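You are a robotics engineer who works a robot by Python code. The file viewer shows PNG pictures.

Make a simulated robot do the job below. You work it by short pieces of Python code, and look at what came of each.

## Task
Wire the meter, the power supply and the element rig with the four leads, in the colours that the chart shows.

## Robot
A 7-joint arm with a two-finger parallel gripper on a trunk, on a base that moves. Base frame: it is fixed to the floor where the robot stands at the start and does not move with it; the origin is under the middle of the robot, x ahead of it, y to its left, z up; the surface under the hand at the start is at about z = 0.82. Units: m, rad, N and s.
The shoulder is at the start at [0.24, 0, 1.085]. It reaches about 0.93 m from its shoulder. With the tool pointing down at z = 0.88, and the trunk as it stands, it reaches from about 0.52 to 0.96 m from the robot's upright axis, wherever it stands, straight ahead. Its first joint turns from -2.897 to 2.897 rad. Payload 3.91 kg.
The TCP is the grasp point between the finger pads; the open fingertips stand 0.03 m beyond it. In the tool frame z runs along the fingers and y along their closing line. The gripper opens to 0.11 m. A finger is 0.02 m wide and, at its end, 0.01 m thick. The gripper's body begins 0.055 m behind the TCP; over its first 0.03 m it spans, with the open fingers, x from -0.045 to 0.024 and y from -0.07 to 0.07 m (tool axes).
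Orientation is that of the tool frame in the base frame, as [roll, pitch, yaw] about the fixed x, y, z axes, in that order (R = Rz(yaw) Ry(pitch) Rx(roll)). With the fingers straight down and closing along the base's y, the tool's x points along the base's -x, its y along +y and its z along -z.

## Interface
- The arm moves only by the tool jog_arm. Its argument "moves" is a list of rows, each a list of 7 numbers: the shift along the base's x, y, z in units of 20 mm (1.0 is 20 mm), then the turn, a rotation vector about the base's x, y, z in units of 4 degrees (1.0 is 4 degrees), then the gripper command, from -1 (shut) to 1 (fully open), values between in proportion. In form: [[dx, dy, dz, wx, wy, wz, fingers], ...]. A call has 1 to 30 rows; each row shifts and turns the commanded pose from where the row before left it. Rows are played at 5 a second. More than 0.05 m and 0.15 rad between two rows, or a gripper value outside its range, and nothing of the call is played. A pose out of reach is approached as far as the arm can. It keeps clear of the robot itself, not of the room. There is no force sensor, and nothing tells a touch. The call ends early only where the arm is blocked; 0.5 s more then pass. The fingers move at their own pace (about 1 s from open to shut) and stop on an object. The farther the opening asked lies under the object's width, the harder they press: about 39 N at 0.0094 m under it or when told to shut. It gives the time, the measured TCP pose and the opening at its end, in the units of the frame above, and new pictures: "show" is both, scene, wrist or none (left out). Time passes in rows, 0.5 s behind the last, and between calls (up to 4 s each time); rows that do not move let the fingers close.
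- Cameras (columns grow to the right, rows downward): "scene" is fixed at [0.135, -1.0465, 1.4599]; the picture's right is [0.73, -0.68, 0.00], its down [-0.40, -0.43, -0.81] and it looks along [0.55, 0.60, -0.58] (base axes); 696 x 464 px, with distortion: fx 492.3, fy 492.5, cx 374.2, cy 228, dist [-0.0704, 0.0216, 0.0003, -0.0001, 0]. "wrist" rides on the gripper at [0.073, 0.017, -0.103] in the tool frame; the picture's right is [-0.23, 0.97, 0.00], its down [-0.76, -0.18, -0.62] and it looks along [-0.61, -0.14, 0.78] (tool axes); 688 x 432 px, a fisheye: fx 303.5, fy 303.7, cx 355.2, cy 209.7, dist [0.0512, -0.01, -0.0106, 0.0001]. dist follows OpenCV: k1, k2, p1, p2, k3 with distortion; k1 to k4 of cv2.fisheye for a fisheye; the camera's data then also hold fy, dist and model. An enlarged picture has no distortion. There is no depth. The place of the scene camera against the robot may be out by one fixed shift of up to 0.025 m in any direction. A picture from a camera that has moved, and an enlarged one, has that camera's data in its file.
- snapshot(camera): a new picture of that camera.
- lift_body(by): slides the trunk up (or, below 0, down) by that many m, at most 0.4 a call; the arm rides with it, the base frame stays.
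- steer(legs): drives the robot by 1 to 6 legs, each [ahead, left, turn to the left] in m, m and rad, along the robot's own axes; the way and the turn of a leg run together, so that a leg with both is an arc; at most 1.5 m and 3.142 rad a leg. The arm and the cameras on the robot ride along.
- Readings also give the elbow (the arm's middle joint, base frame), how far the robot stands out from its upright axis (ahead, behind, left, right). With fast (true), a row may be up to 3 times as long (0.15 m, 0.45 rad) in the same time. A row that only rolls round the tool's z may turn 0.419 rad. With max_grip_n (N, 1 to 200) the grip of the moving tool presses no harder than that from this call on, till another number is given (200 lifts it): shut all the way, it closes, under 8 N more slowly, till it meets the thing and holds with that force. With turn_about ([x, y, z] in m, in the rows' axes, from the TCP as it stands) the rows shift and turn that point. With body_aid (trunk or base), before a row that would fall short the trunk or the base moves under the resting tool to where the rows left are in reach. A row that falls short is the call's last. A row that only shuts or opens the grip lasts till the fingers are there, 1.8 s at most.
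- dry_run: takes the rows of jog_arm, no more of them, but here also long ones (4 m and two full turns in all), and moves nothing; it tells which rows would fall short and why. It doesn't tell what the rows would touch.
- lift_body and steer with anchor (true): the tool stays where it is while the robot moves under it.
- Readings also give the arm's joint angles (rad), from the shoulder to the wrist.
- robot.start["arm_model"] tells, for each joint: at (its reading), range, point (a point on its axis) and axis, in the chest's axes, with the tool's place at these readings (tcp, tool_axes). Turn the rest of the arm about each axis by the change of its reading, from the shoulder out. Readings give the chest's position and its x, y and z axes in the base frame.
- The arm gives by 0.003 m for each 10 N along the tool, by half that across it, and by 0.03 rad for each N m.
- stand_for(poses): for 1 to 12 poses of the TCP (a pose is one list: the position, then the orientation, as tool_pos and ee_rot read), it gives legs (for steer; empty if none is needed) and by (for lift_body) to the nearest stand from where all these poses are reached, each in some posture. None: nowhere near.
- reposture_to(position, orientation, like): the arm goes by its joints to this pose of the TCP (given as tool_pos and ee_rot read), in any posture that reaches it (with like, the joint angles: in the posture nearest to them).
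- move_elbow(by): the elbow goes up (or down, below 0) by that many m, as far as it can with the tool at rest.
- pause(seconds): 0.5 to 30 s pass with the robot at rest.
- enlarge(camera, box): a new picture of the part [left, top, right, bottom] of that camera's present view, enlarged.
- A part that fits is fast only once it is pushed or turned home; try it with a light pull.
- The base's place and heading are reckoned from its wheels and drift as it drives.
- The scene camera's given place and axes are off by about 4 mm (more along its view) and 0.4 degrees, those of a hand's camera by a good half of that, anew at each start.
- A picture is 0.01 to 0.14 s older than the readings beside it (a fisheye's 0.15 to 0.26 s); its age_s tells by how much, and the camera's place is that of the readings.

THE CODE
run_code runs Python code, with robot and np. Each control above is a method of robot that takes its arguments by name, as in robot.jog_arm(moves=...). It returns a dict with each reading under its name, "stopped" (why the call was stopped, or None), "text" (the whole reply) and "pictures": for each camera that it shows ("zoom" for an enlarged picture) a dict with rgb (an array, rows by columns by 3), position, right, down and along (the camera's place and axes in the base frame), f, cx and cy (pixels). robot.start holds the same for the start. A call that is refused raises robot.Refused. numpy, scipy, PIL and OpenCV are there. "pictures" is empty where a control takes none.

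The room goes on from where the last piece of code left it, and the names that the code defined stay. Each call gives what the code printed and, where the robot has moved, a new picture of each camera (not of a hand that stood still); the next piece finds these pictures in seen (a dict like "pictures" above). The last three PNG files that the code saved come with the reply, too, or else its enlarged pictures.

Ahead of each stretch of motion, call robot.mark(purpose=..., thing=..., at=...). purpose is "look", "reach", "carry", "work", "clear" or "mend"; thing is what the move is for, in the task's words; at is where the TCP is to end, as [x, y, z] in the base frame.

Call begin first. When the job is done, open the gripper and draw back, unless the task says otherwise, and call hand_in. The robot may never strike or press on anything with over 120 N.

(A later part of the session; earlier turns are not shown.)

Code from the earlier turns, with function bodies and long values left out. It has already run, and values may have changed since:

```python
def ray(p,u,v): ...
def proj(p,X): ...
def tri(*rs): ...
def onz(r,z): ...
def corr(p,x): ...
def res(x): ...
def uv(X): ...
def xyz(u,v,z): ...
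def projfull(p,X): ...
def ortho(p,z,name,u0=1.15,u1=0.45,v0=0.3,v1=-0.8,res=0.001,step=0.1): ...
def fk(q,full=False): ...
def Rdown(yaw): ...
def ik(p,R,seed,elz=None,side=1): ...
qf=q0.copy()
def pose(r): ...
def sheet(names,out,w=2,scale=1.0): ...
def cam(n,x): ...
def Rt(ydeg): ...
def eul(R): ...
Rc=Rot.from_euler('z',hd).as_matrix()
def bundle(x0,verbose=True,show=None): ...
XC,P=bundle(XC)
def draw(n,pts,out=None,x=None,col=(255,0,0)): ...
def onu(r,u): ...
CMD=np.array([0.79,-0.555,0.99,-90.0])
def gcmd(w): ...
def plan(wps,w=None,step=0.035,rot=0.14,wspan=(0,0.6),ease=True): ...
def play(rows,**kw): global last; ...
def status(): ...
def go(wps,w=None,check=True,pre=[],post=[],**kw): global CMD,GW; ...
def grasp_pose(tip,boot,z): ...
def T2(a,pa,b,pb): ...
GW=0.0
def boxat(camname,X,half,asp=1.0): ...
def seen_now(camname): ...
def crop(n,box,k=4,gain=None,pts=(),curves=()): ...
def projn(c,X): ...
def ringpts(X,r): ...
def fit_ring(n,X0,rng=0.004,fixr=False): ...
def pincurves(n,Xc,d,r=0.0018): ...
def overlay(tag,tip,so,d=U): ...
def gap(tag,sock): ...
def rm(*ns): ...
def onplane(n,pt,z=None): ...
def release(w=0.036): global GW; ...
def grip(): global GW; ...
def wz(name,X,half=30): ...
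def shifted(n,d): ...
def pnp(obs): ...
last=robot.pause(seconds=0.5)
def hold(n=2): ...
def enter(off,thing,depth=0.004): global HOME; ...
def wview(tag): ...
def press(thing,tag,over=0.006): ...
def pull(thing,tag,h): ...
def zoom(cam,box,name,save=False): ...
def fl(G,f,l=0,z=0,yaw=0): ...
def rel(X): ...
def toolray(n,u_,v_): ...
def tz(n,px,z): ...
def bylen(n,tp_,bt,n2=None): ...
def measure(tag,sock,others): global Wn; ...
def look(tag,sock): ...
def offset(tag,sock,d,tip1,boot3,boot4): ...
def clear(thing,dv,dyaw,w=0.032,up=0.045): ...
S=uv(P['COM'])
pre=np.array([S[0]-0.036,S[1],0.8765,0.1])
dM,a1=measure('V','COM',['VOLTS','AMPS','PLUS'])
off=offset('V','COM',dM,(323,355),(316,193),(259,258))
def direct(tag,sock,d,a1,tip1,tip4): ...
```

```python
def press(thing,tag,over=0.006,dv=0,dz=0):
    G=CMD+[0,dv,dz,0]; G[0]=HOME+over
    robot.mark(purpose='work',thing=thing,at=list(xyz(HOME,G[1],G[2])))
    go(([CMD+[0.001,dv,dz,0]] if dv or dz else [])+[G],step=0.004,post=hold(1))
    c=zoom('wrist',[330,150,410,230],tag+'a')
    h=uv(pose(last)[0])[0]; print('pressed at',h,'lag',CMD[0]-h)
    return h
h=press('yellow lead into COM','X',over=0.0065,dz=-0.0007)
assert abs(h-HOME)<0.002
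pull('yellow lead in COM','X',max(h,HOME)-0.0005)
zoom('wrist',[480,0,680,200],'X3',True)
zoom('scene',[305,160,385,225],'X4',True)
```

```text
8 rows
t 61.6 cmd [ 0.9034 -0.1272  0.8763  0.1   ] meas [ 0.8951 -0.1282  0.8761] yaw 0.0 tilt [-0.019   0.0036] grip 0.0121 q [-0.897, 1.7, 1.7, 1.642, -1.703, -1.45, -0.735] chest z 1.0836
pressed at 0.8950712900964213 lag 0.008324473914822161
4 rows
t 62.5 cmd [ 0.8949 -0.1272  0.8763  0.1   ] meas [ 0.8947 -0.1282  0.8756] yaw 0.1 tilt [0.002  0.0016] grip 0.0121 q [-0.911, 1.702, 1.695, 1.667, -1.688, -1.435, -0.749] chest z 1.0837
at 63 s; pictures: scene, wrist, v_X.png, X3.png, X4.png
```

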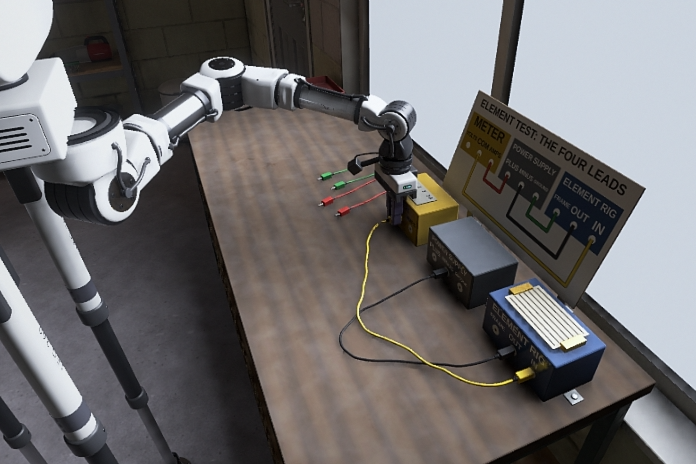

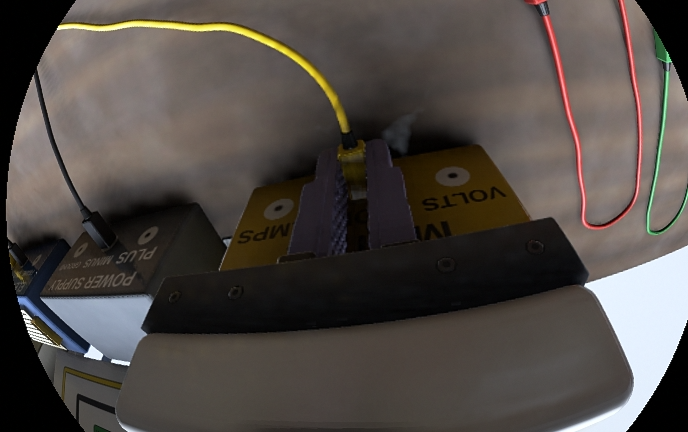

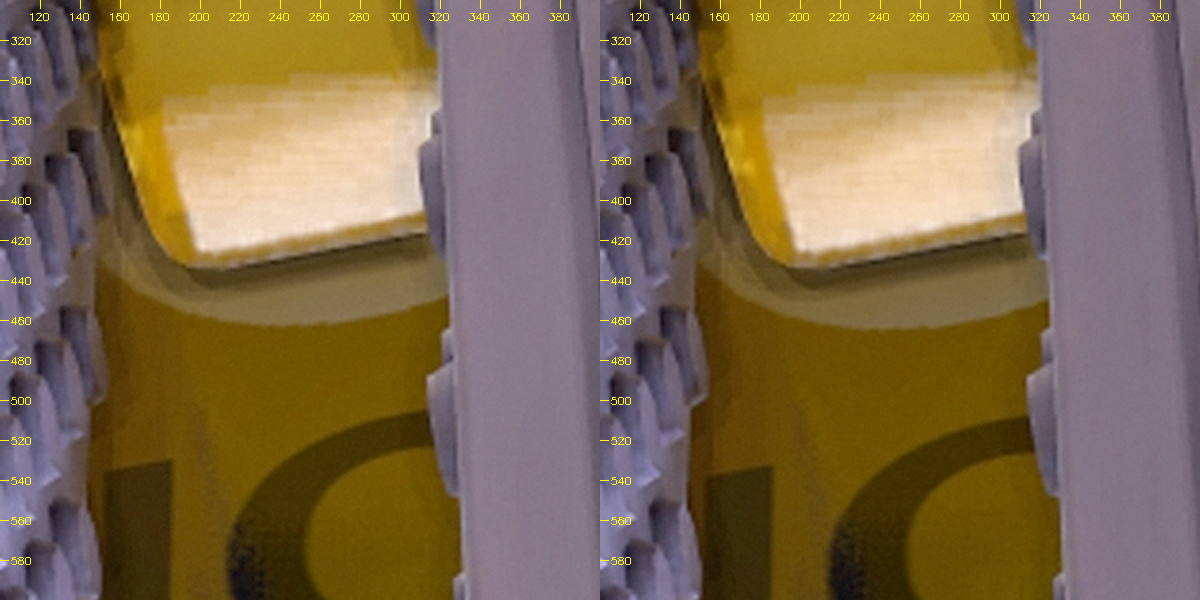

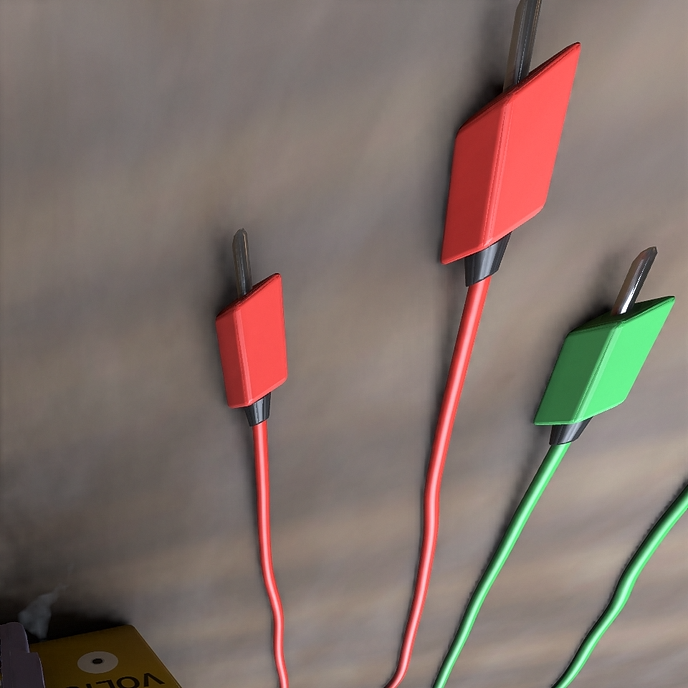

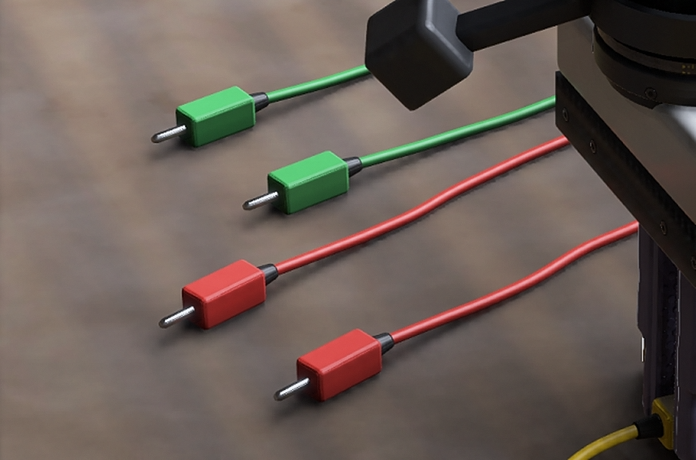

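```python
t_,b_=onplane('X4',(275,397)),onplane('X4',(393,338)); print(uv(t_),uv(b_),np.linalg.norm(t_-b_))
G=grasp_pose(t_,b_,0.849); print(G)
clear('yellow lead in COM',0.003,-4)
robot.mark(purpose='reach',thing='red lead',at=list(xyz(*G[:3])))
go([[0.84,-0.065,0.93,-80],G+[0.002,-0.003,0.04,14],G],step=0.03,rot=0.145,post=hold(2))
zoom('wrist',[300,110,420,230],'Y1',True)
zoom('scene',boxat('scene',xyz(G[0],G[1],0.83),27,1.5),'Y2',True)
```

```text
[ 0.7916 -0.0308  0.8236] [ 0.8397 -0.0135  0.8236] 0.051092968859740934
[   0.8198   -0.0206    0.849  -160.1725]
3 rows
t 64.0 cmd [ 0.8829 -0.1242  0.9213 -3.9   ] meas [ 0.8824 -0.1248  0.9205] yaw -3.8 tilt [0.0032 0.0034] grip 0.0318 q [-0.951, 1.758, 1.627, 1.712, -1.744, -1.489, -0.688] chest z 1.084
23 rows
t 68.8 cmd [   0.8198   -0.0206    0.849  -160.1725] meas [ 0.8185 -0.0202  0.8502] yaw -160.5 tilt [0.002  0.0003] grip 0.0318 q [-1.255, 1.567, 1.646, 1.873, -1.545, -1.499, 2.178] chest z 1.0848
at 69 s; pictures: scene, wrist, Y1.png, Y2.png
```

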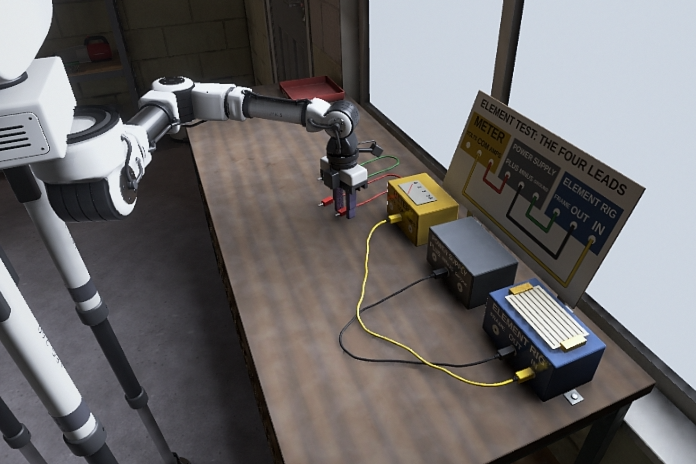

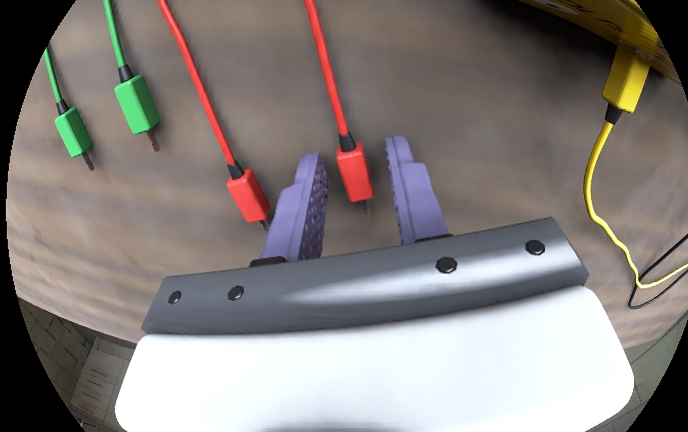

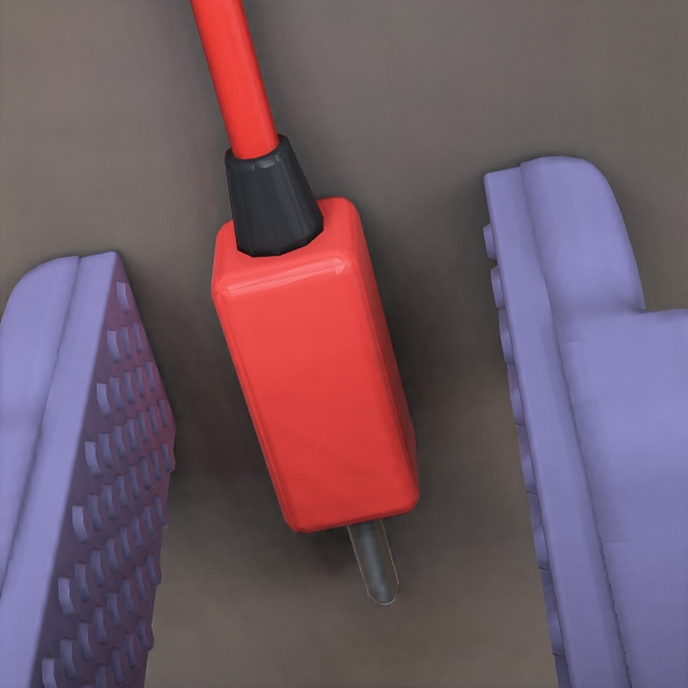

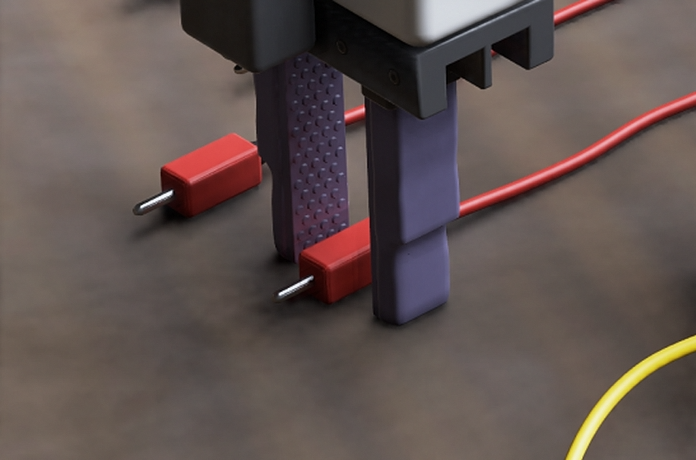

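```python
grip()
S=uv(P['AMPS']); pre=np.array([S[0]-0.037,S[1]+0.0002,0.8762,0.1])
robot.mark(purpose='carry',thing='red lead to AMPS',at=list(xyz(*pre[:3])))
go([CMD+[-0.003,-0.003,0.03,3],[0.795,-0.075,0.945,-120],[0.80,-0.15,0.95,-60],[0.845,-0.174,0.905,-8],[0.866,pre[1],0.879,0.1],pre],step=0.03,rot=0.145,post=hold(2))
dM,a1=measure('AA','AMPS',['VOLTS','PLUS','GROUND'])
```

```text
grip 0.0119
25 rows
t 74.9 cmd [ 0.8755 -0.1753  0.8762  0.1   ] meas [ 0.8768 -0.1745  0.8746] yaw -0.3 tilt [ 0.003  -0.0026] grip 0.0119 q [-0.855, 1.759, 1.745, 1.747, -1.73, -1.365, -0.86] chest z 1.085
AMPS [337.8805 438.4746] 60 [-0.      0.0002  0.    ]
VOLTS [336.5085 359.7601] 120 [0.     0.     0.0002]
PLUS [373.6351 341.3323] 120 [0.     0.0008 0.    ]
GROUND [391.2256 324.6339] 120 [ 0.      0.0011 -0.0001]
cam shift [-0.0004 -0.0001  0.0003 -0.0013  0.     -0.0001] cost 0.2
at 75 s; pictures: scene, wrist, v_AAw.png, v_AAs.png
```

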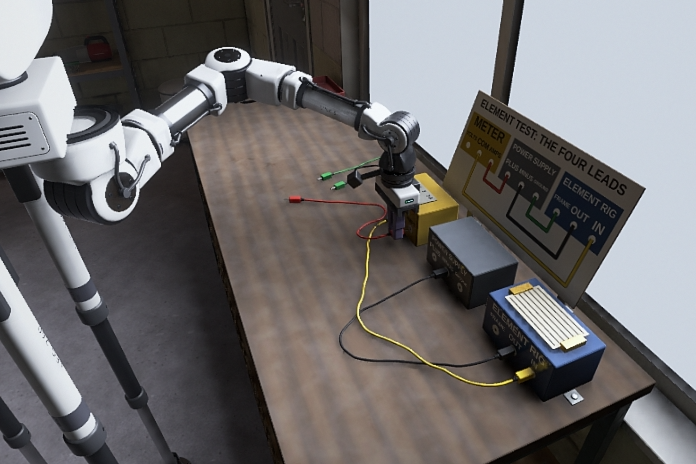

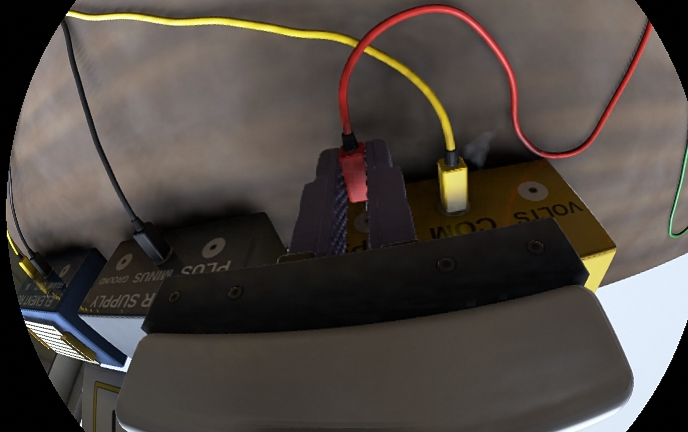

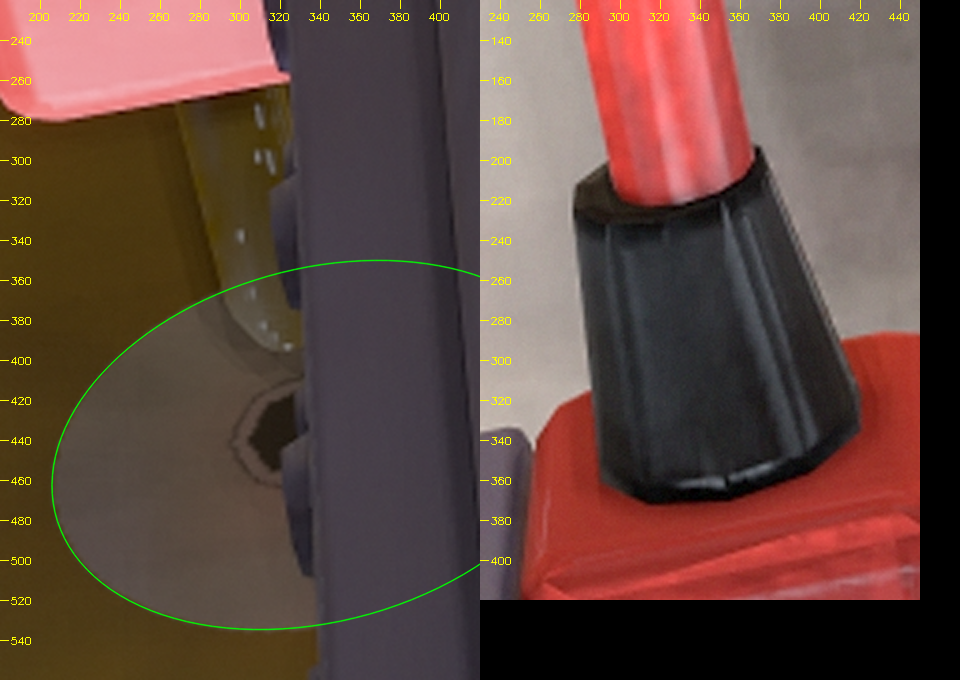

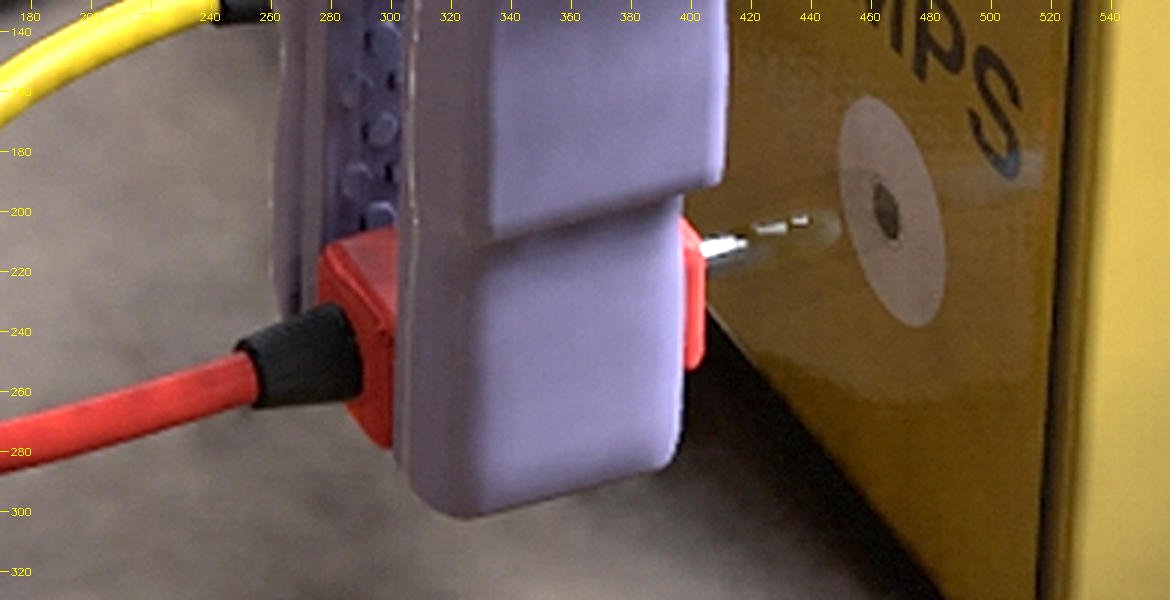

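```python
off=offset('AA','AMPS',dM,(321,375),(325,211),(252,254)); print(off)
direct('AA','AMPS',dM,a1,(321,375),(443.5,205.5));
```

```text
boot [ 0.8582 -0.1746  0.8485] miss 0.1
level: len 0.04884129051456059 [0.0055 0.0001 0.0002]
by length [ 0.0059 -0.     -0.0003]
z 0.0249 tip [-0.0299  0.0007  0.0249] boot [0.0185 0.0015 0.0249] yaw -0.9
wrist only [ 0.0064 -0.0001 -0.001 ]
[ 0.0057  0.     -0.    ]
direct [ 0.0059 -0.0001 -0.0002] miss 0.09 0.12 120
at 75 s; pictures: none, as the robot has not moved
```

```python
enter([0.0059,-0.0001,-0.0004],'red lead into AMPS'); print('home',HOME)
wview('AB1')
```

```text
5 rows
t 76.0 cmd [ 0.8836 -0.1754  0.8758  0.1   ] meas [ 0.8845 -0.1746  0.8752] yaw 0.1 tilt [ 0.001  -0.0016] grip 0.0119 q [-0.841, 1.754, 1.745, 1.719, -1.731, -1.372, -0.855] chest z 1.085
home 0.8953806263801534
at 76 s; pictures: scene, wrist, v_AB1.png
```

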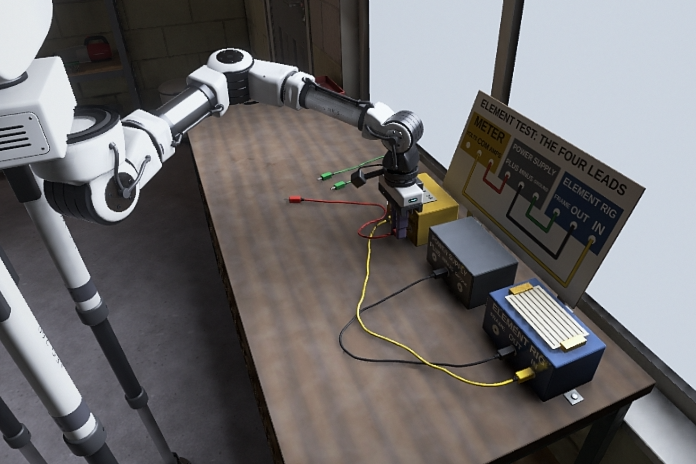

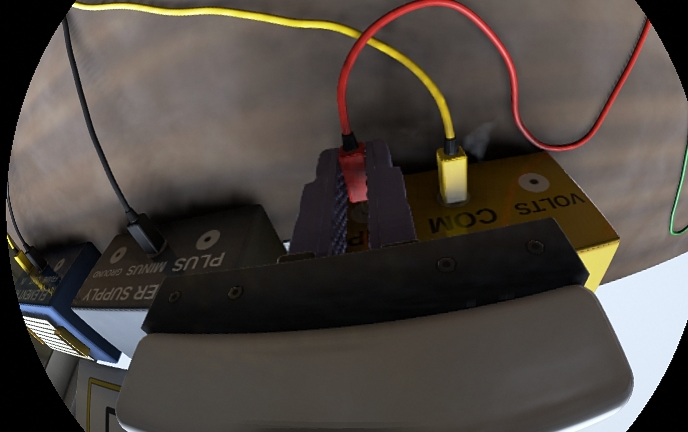

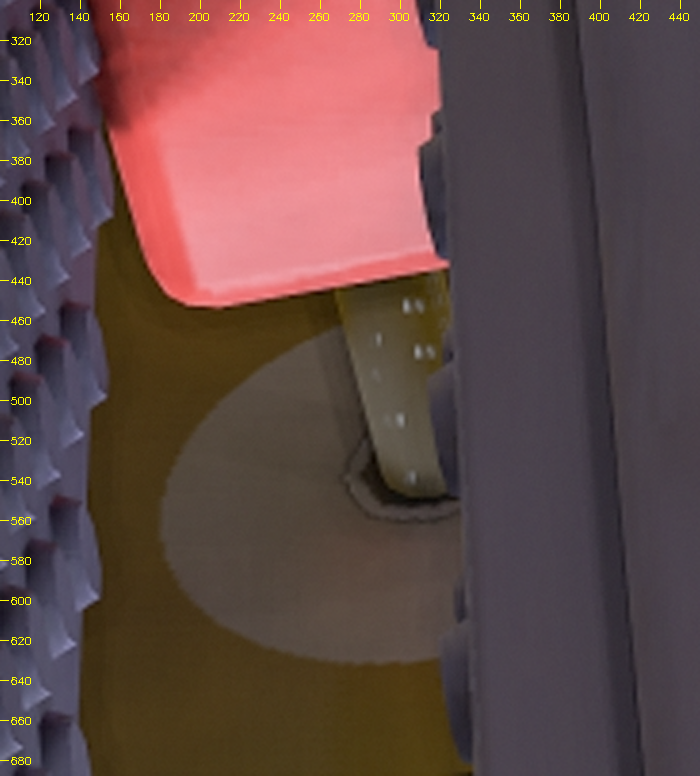

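```python
h=press('red lead into AMPS','AC')
assert abs(h-HOME)<0.002
pull('red lead in AMPS','AC',min(h,HOME))
zoom('scene',[270,178,335,221],'AC4',True)
ortho(seen_now('scene'),0.819,'o1')
```

```text
8 rows
t 77.7 cmd [ 0.9014 -0.1754  0.8758  0.1   ] meas [ 0.8946 -0.1753  0.8762] yaw 0.1 tilt [-0.019   0.0005] grip 0.0119 q [-0.805, 1.752, 1.756, 1.651, -1.756, -1.389, -0.819] chest z 1.0845
pressed at 0.8945547859526247 lag 0.006825840427528651
4 rows
t 78.6 cmd [ 0.8931 -0.1754  0.8758  0.1   ] meas [ 0.894  -0.1753  0.8758] yaw 0.1 tilt [ 0.     -0.0026] grip 0.0119 q [-0.819, 1.754, 1.751, 1.676, -1.738, -1.374, -0.833] chest z 1.0845
at 79 s; pictures: scene, wrist, v_AC.png, AC4.png, o1.png
```

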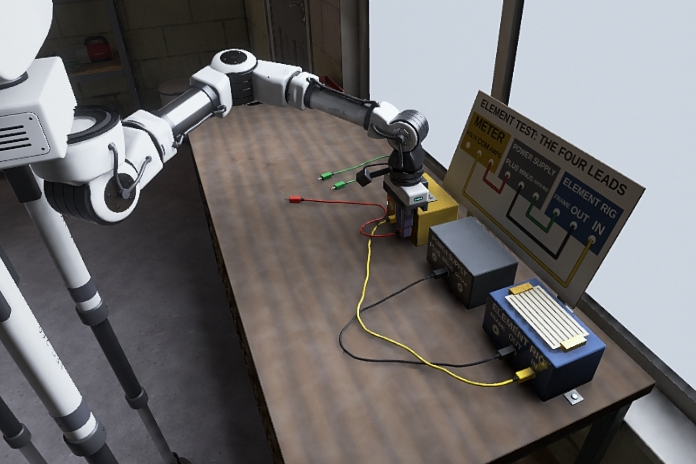

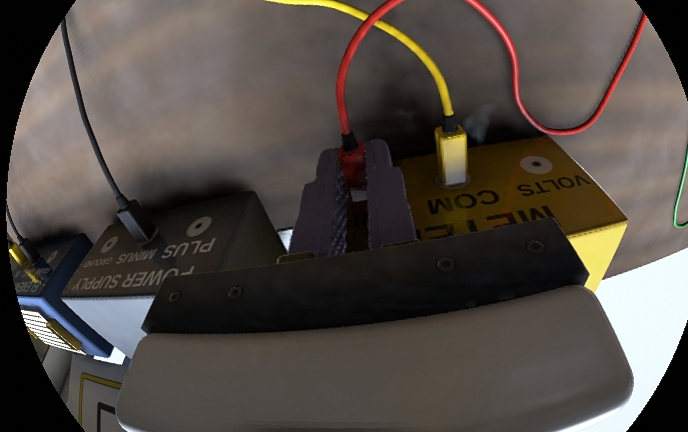

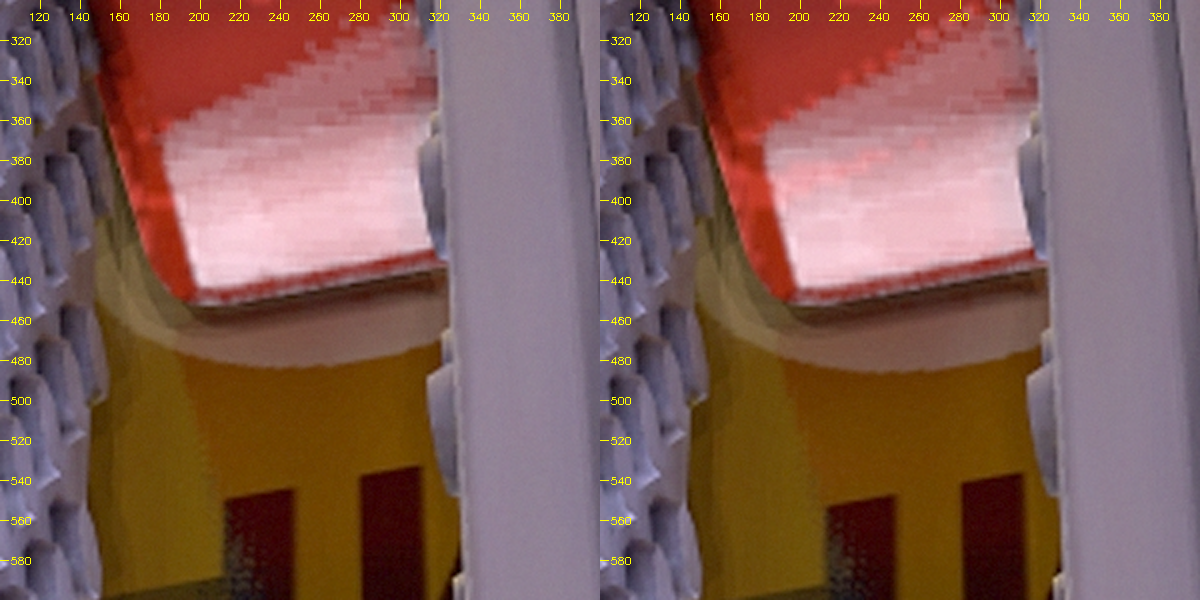

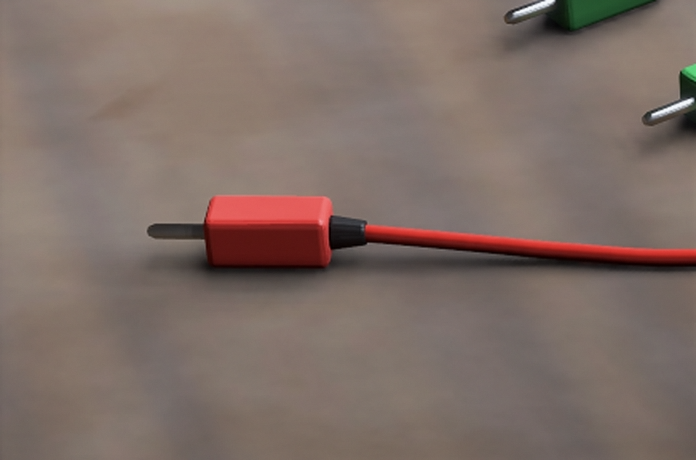

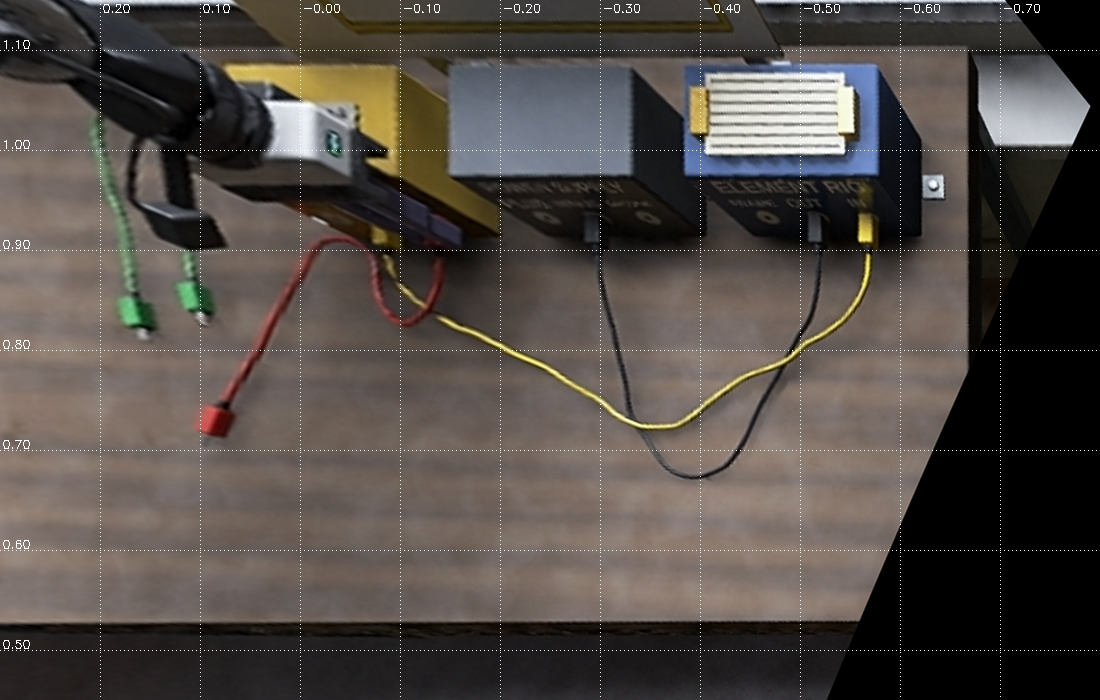

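```python
t_,b_=onplane('AC4',(147,231)),onplane('AC4',(366,233)); print(uv(t_),uv(b_),np.linalg.norm(t_-b_))
GR=grasp_pose(t_,b_,0.8495); GR[3]-=360; print(GR)
def dry(wps,**kw):
    rows,Q=plan(wps,None,**kw)
    if len(rows)>30:
        idx=np.linspace(0,len(Q)-1,30).round().astype(int); D=np.diff(Q[idx],axis=0)
        rows=[list(map(float,xyz(*d[:3])/0.02))+[0,0,float(d[3]/4),gcmd(GW)] for d in D]
    return robot.dry_run(moves=rows)['text']
for yaw in(-185,-190,-195,-200,GR[3]):
    G=GR.copy();G[3]=yaw
    print(yaw,dry([CMD+[-0.012,0,0.045,0],[0.79,-0.04,0.94,-100],G+[0,0,0.04,10],G]))
ch=np.array(last['chest position'])
for elz in(-0.05,0,0.05):
    sd=qf.copy();sd[6]=2.8
    print(ik(Rc.T@(xyz(*GR[:3])-ch),Rc.T@Rt(GR[3]),sd,elz))
```

```text
[0.7021 0.0859 0.8236] [0.7476 0.0652 0.8236] 0.049924819596859696
[   0.7294    0.0734    0.8495 -204.4503]
-185 every row is in reach
-190 every row is in reach
-195 every row is in reach
-200 would fall short: row 28, 29 (row 28: joint 7 at its end (1 is at the shoulder); short by 0.006 m and 0.017 rad; another posture of the arm reaches the last pose; with body_aid the robot looks for a place from which the rows are in reach)
-204.45026124956632 would fall short: row 28, 29, 30 (row 28: joint 7 at its end (1 is at the shoulder); short by 0.003 m and 0.035 rad; another posture of the arm reaches the last pose; with body_aid the robot looks for a place from which the rows are in reach)
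(array([-1.6005,  1.4308,  1.5627,  2.0156, -1.4476, -1.6382,  3.153 ]), np.float64(6.077361041613722e-07))
(array([-1.5948,  1.5792,  1.6563,  2.0156, -1.5415, -1.4901,  3.1417]), np.float64(6.342495418033431e-07))
(array([-1.5748,  1.7279,  1.7528,  2.0157, -1.6368, -1.3401,  3.1445]), np.float64(6.729253209378819e-07))
at 79 s; pictures: scene, wrist
```

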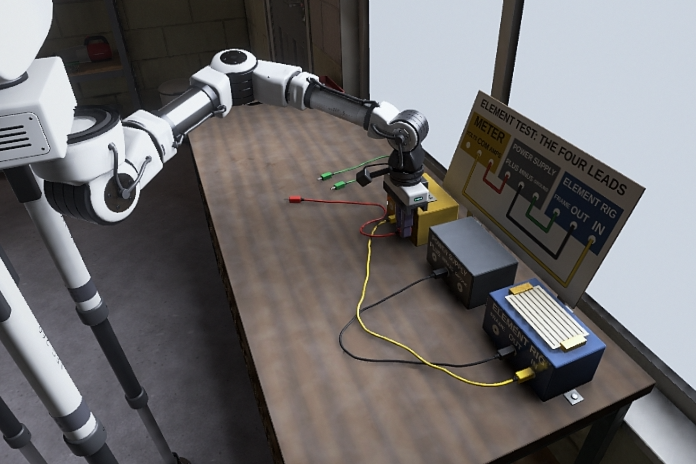

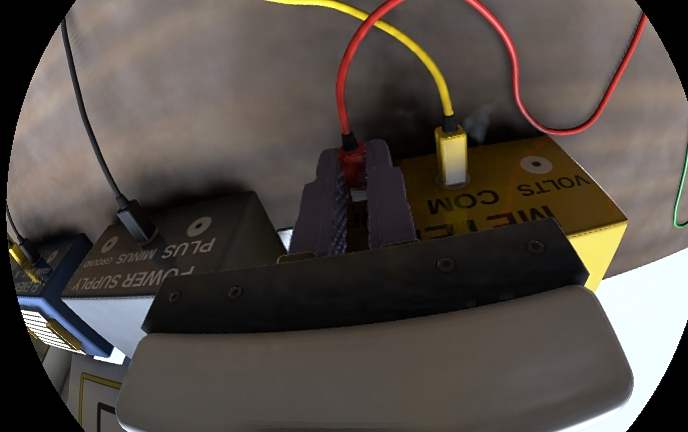

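```python
G=GR.copy(); G[3]=-193
clear('red lead in AMPS',0.004,-4,w=0.034)
robot.mark(purpose='reach',thing='red lead',at=list(xyz(*G[:3])))
go([[0.79,-0.03,0.935,-105],G+[0.002,-0.003,0.04,14],G],step=0.03,rot=0.148,post=hold(2))
zoom('wrist',[300,110,420,230],'AD1',True)
zoom('scene',boxat('scene',xyz(G[0],G[1],0.83),27,1.5),'AD2',True)
```

```text
3 rows
t 80.1 cmd [ 0.8811 -0.1714  0.9208 -3.9   ] meas [ 0.8813 -0.1705  0.9206] yaw -4.0 tilt [ 0.001  -0.0007] grip 0.0339 q [-0.866, 1.82, 1.682, 1.724, -1.801, -1.426, -0.764] chest z 1.0843
27 rows
t 85.7 cmd [   0.7294    0.0734    0.8495 -193.    ] meas [0.7309 0.0748 0.8505] yaw 166.8 tilt [-0.0038  0.0015] grip 0.0338 q [-1.593, 1.555, 1.646, 2.007, -1.525, -1.511, 2.951] chest z 1.0887
at 86 s; pictures: scene, wrist, AD1.png, AD2.png
```

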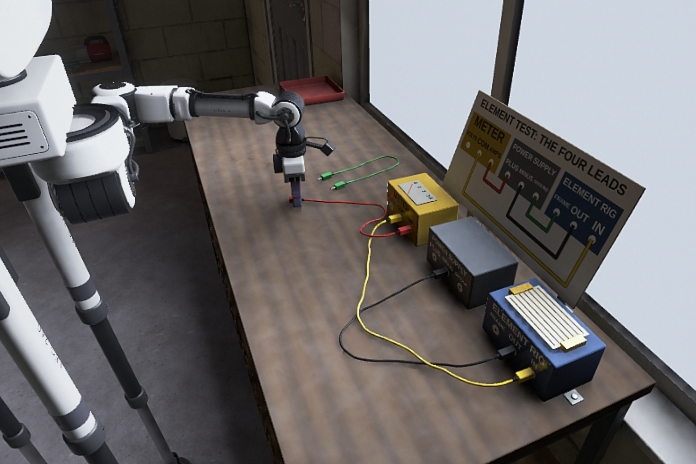

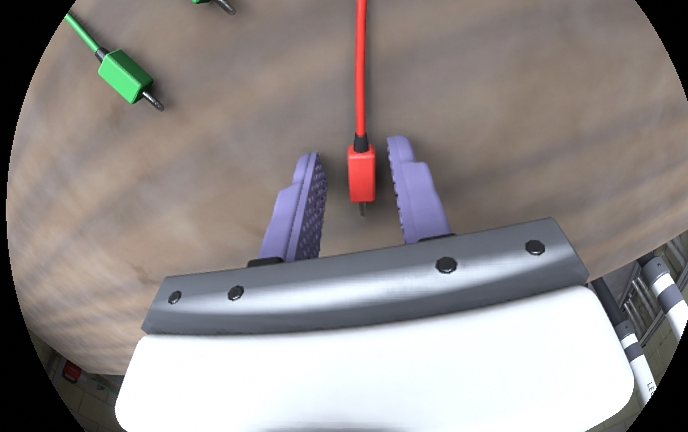

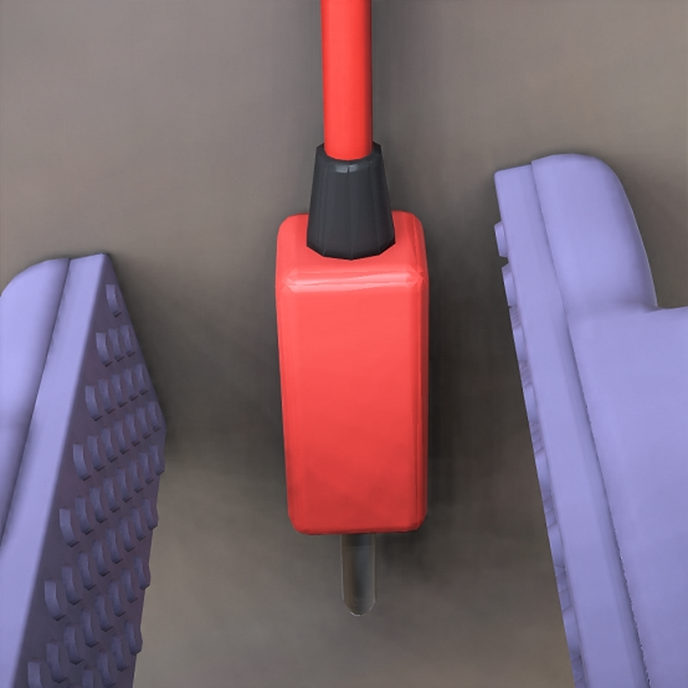

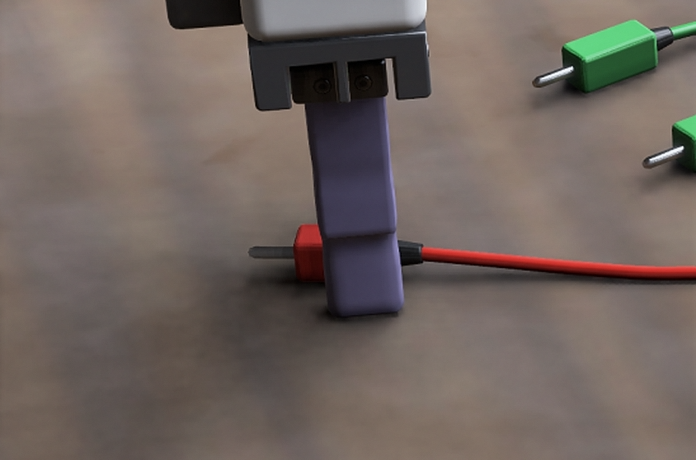

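```python
grip()
S=uv(P['PLUS']); pre=np.array([S[0]-0.0375,S[1]+0.0002,0.8758,0.1])
robot.mark(purpose='carry',thing='red lead to PLUS',at=list(xyz(*pre[:3])))
go([CMD+[-0.002,-0.004,0.025,8],[0.70,-0.05,0.925,-135],[0.715,-0.2,0.94,-75],[0.80,-0.275,0.925,-22],[0.862,pre[1],0.881,-0.5],pre],step=0.035,rot=0.148,post=hold(2))
dM,a1=measure('AE','PLUS',['VOLTS','GROUND','FRAME'])
```

```text
grip 0.0115
28 rows
t 92.4 cmd [ 0.8751 -0.2793  0.8758  0.1   ] meas [ 0.8749 -0.2793  0.8752] yaw -0.1 tilt [ 0.002  -0.0006] grip 0.0115 q [-0.623, 1.817, 1.801, 1.709, -1.789, -1.314, -1.031] chest z 1.0853
PLUS [343.4744 446.5166] 59 [-0.      0.0018  0.0027]
VOLTS [289.3265 378.009 ] 120 [-0.     -0.0022  0.0019]
GROUND [390.5594 360.2843] 120 [-0.      0.0034  0.0029]
FRAME [401.8533 354.9643] 120 [-0.      0.005   0.0033]
cam shift [-0.002  -0.0021 -0.0001  0.0046  0.0003  0.0011] cost 1.1
at 92 s; pictures: scene, wrist, v_AEw.png, v_AEs.png
```

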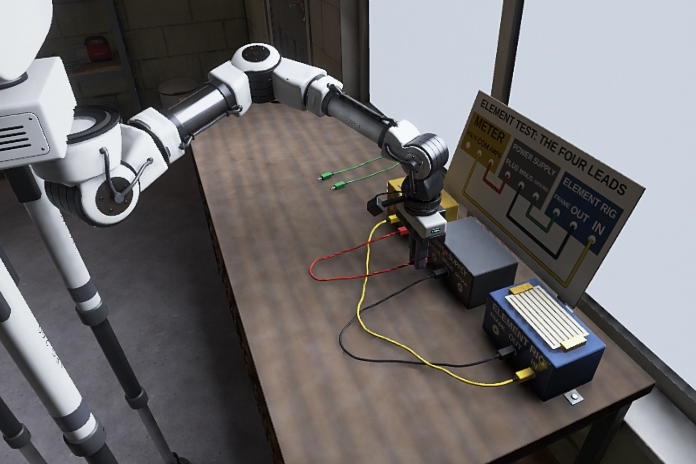

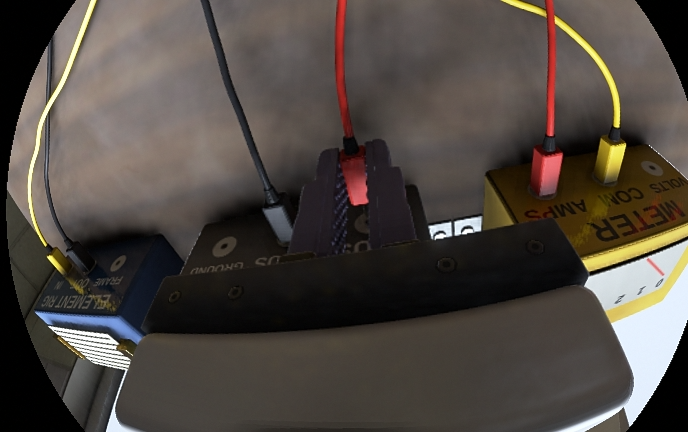

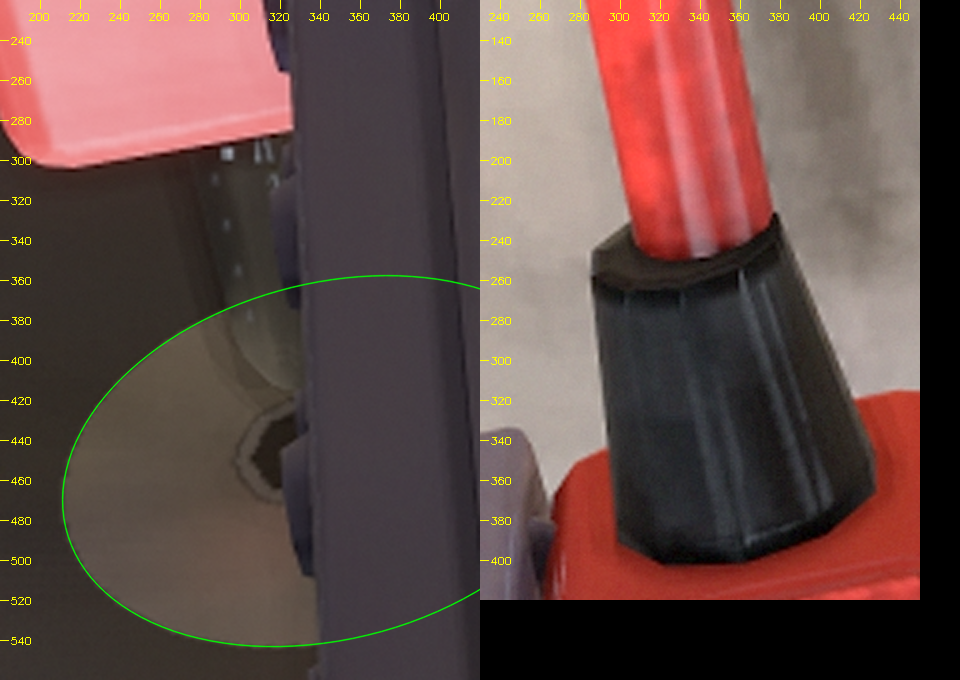

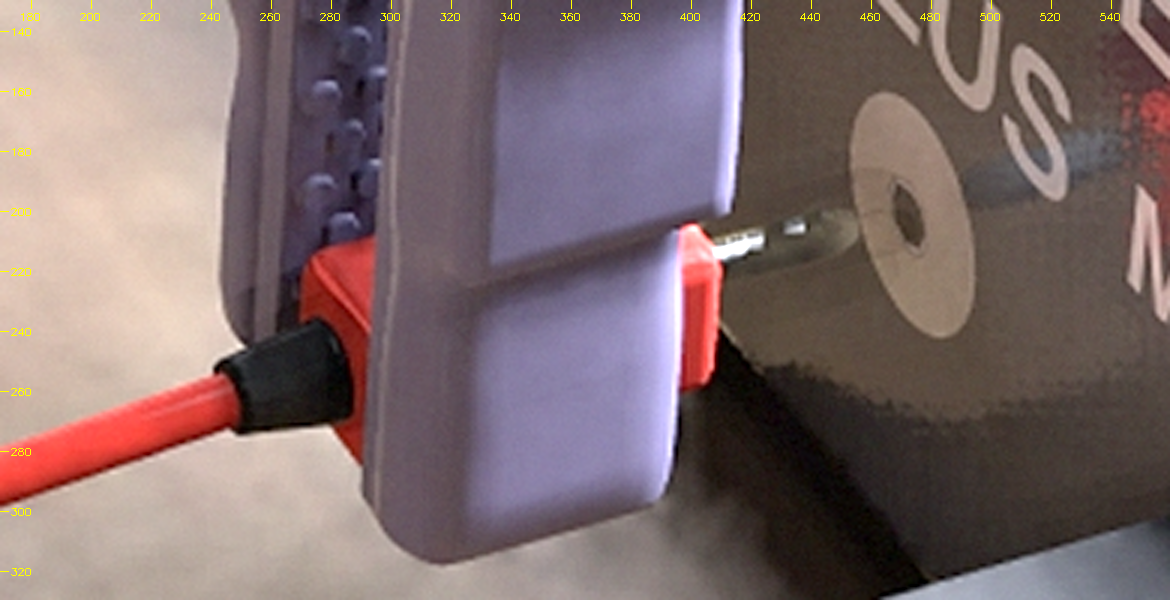

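```python
off=offset('AE','PLUS',dM,(326,395),(333,244),(245.5,262.5)); print(off)
direct('AE','PLUS',dM,a1,(326,395),(449.5,206.5));
```

```text
boot [ 0.8583 -0.2789  0.8493] miss 0.3
level: len 0.049081895131562935 [ 0.0052  0.0001 -0.0007]
by length [ 0.0059 -0.     -0.0016]
z 0.0255 tip [-0.0322  0.0006  0.0255] boot [0.0162 0.0014 0.0255] yaw -0.9
wrist only [ 0.0062 -0.0001 -0.0019]
[ 0.0056  0.     -0.0011]
direct [ 0.0058  0.0001 -0.0008] miss 0.17 0.5 117
at 92 s; pictures: none, as the robot has not moved
```

```python
enter([0.0058,0.0,-0.0012],'red lead into PLUS'); print('home',HOME)
wview('AF1')
```

```text
5 rows
t 93.7 cmd [ 0.8831 -0.2793  0.8746  0.1   ] meas [ 0.8829 -0.2788  0.8744] yaw -0.2 tilt [ 0.003  -0.0026] grip 0.0115 q [-0.614, 1.806, 1.801, 1.679, -1.789, -1.319, -1.012] chest z 1.0854
home 0.8949055164353017
at 94 s; pictures: scene, wrist, v_AF1.png
```

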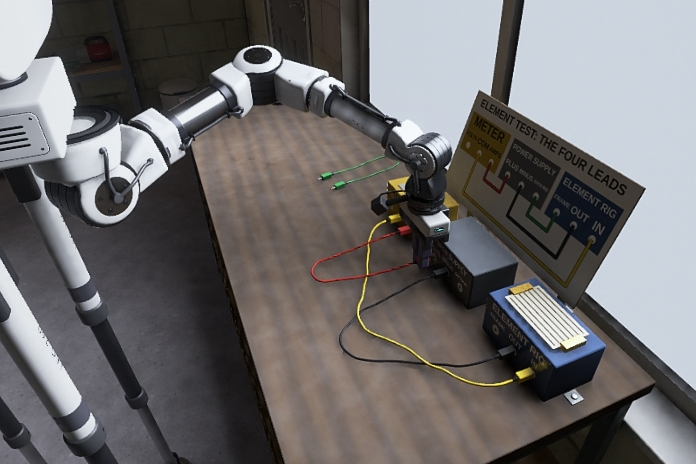

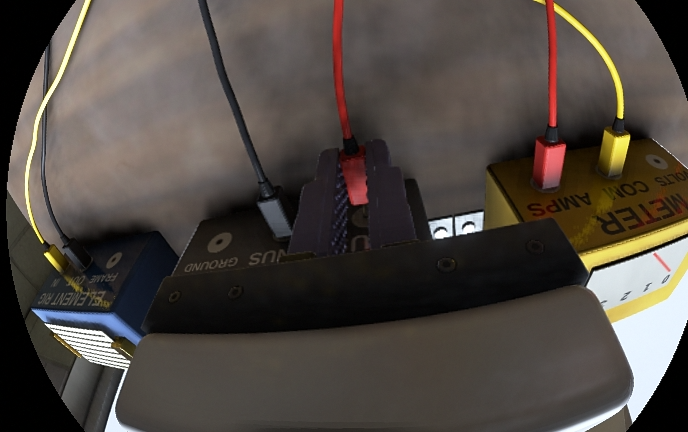

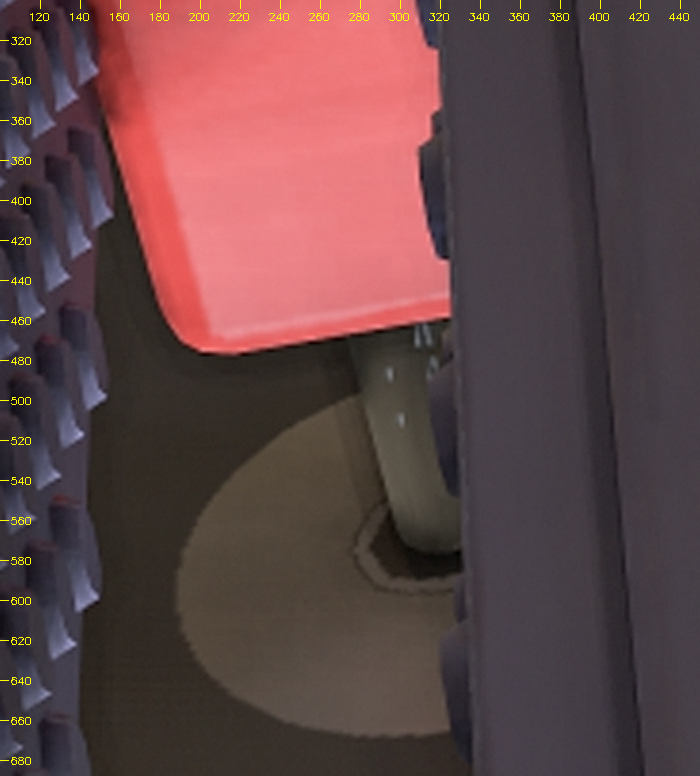

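```python
h=press('red lead into PLUS','AG',dz=0.0006)
assert abs(h-HOME)<0.002
pull('red lead in PLUS','AG',min(h,HOME))
zoom('scene',[305,150,385,203],'AG4',True)
ortho(seen_now('scene'),0.819,'o1')
```

```text
8 rows
t 95.3 cmd [ 0.9009 -0.2793  0.8752  0.1   ] meas [ 0.894  -0.2797  0.8754] yaw -0.1 tilt [-0.016   0.0016] grip 0.0115 q [-0.583, 1.799, 1.813, 1.613, -1.81, -1.335, -0.976] chest z 1.0865
pressed at 0.8940339178836098 lag 0.006871598551691949
4 rows
t 96.2 cmd [ 0.8925 -0.2793  0.8752  0.1   ] meas [ 0.8936 -0.2796  0.875 ] yaw -0.1 tilt [ 0.004  -0.0026] grip 0.0115 q [-0.595, 1.803, 1.81, 1.637, -1.791, -1.319, -0.993] chest z 1.087
at 96 s; pictures: scene, wrist, v_AG.png, AG4.png, o1.png
```

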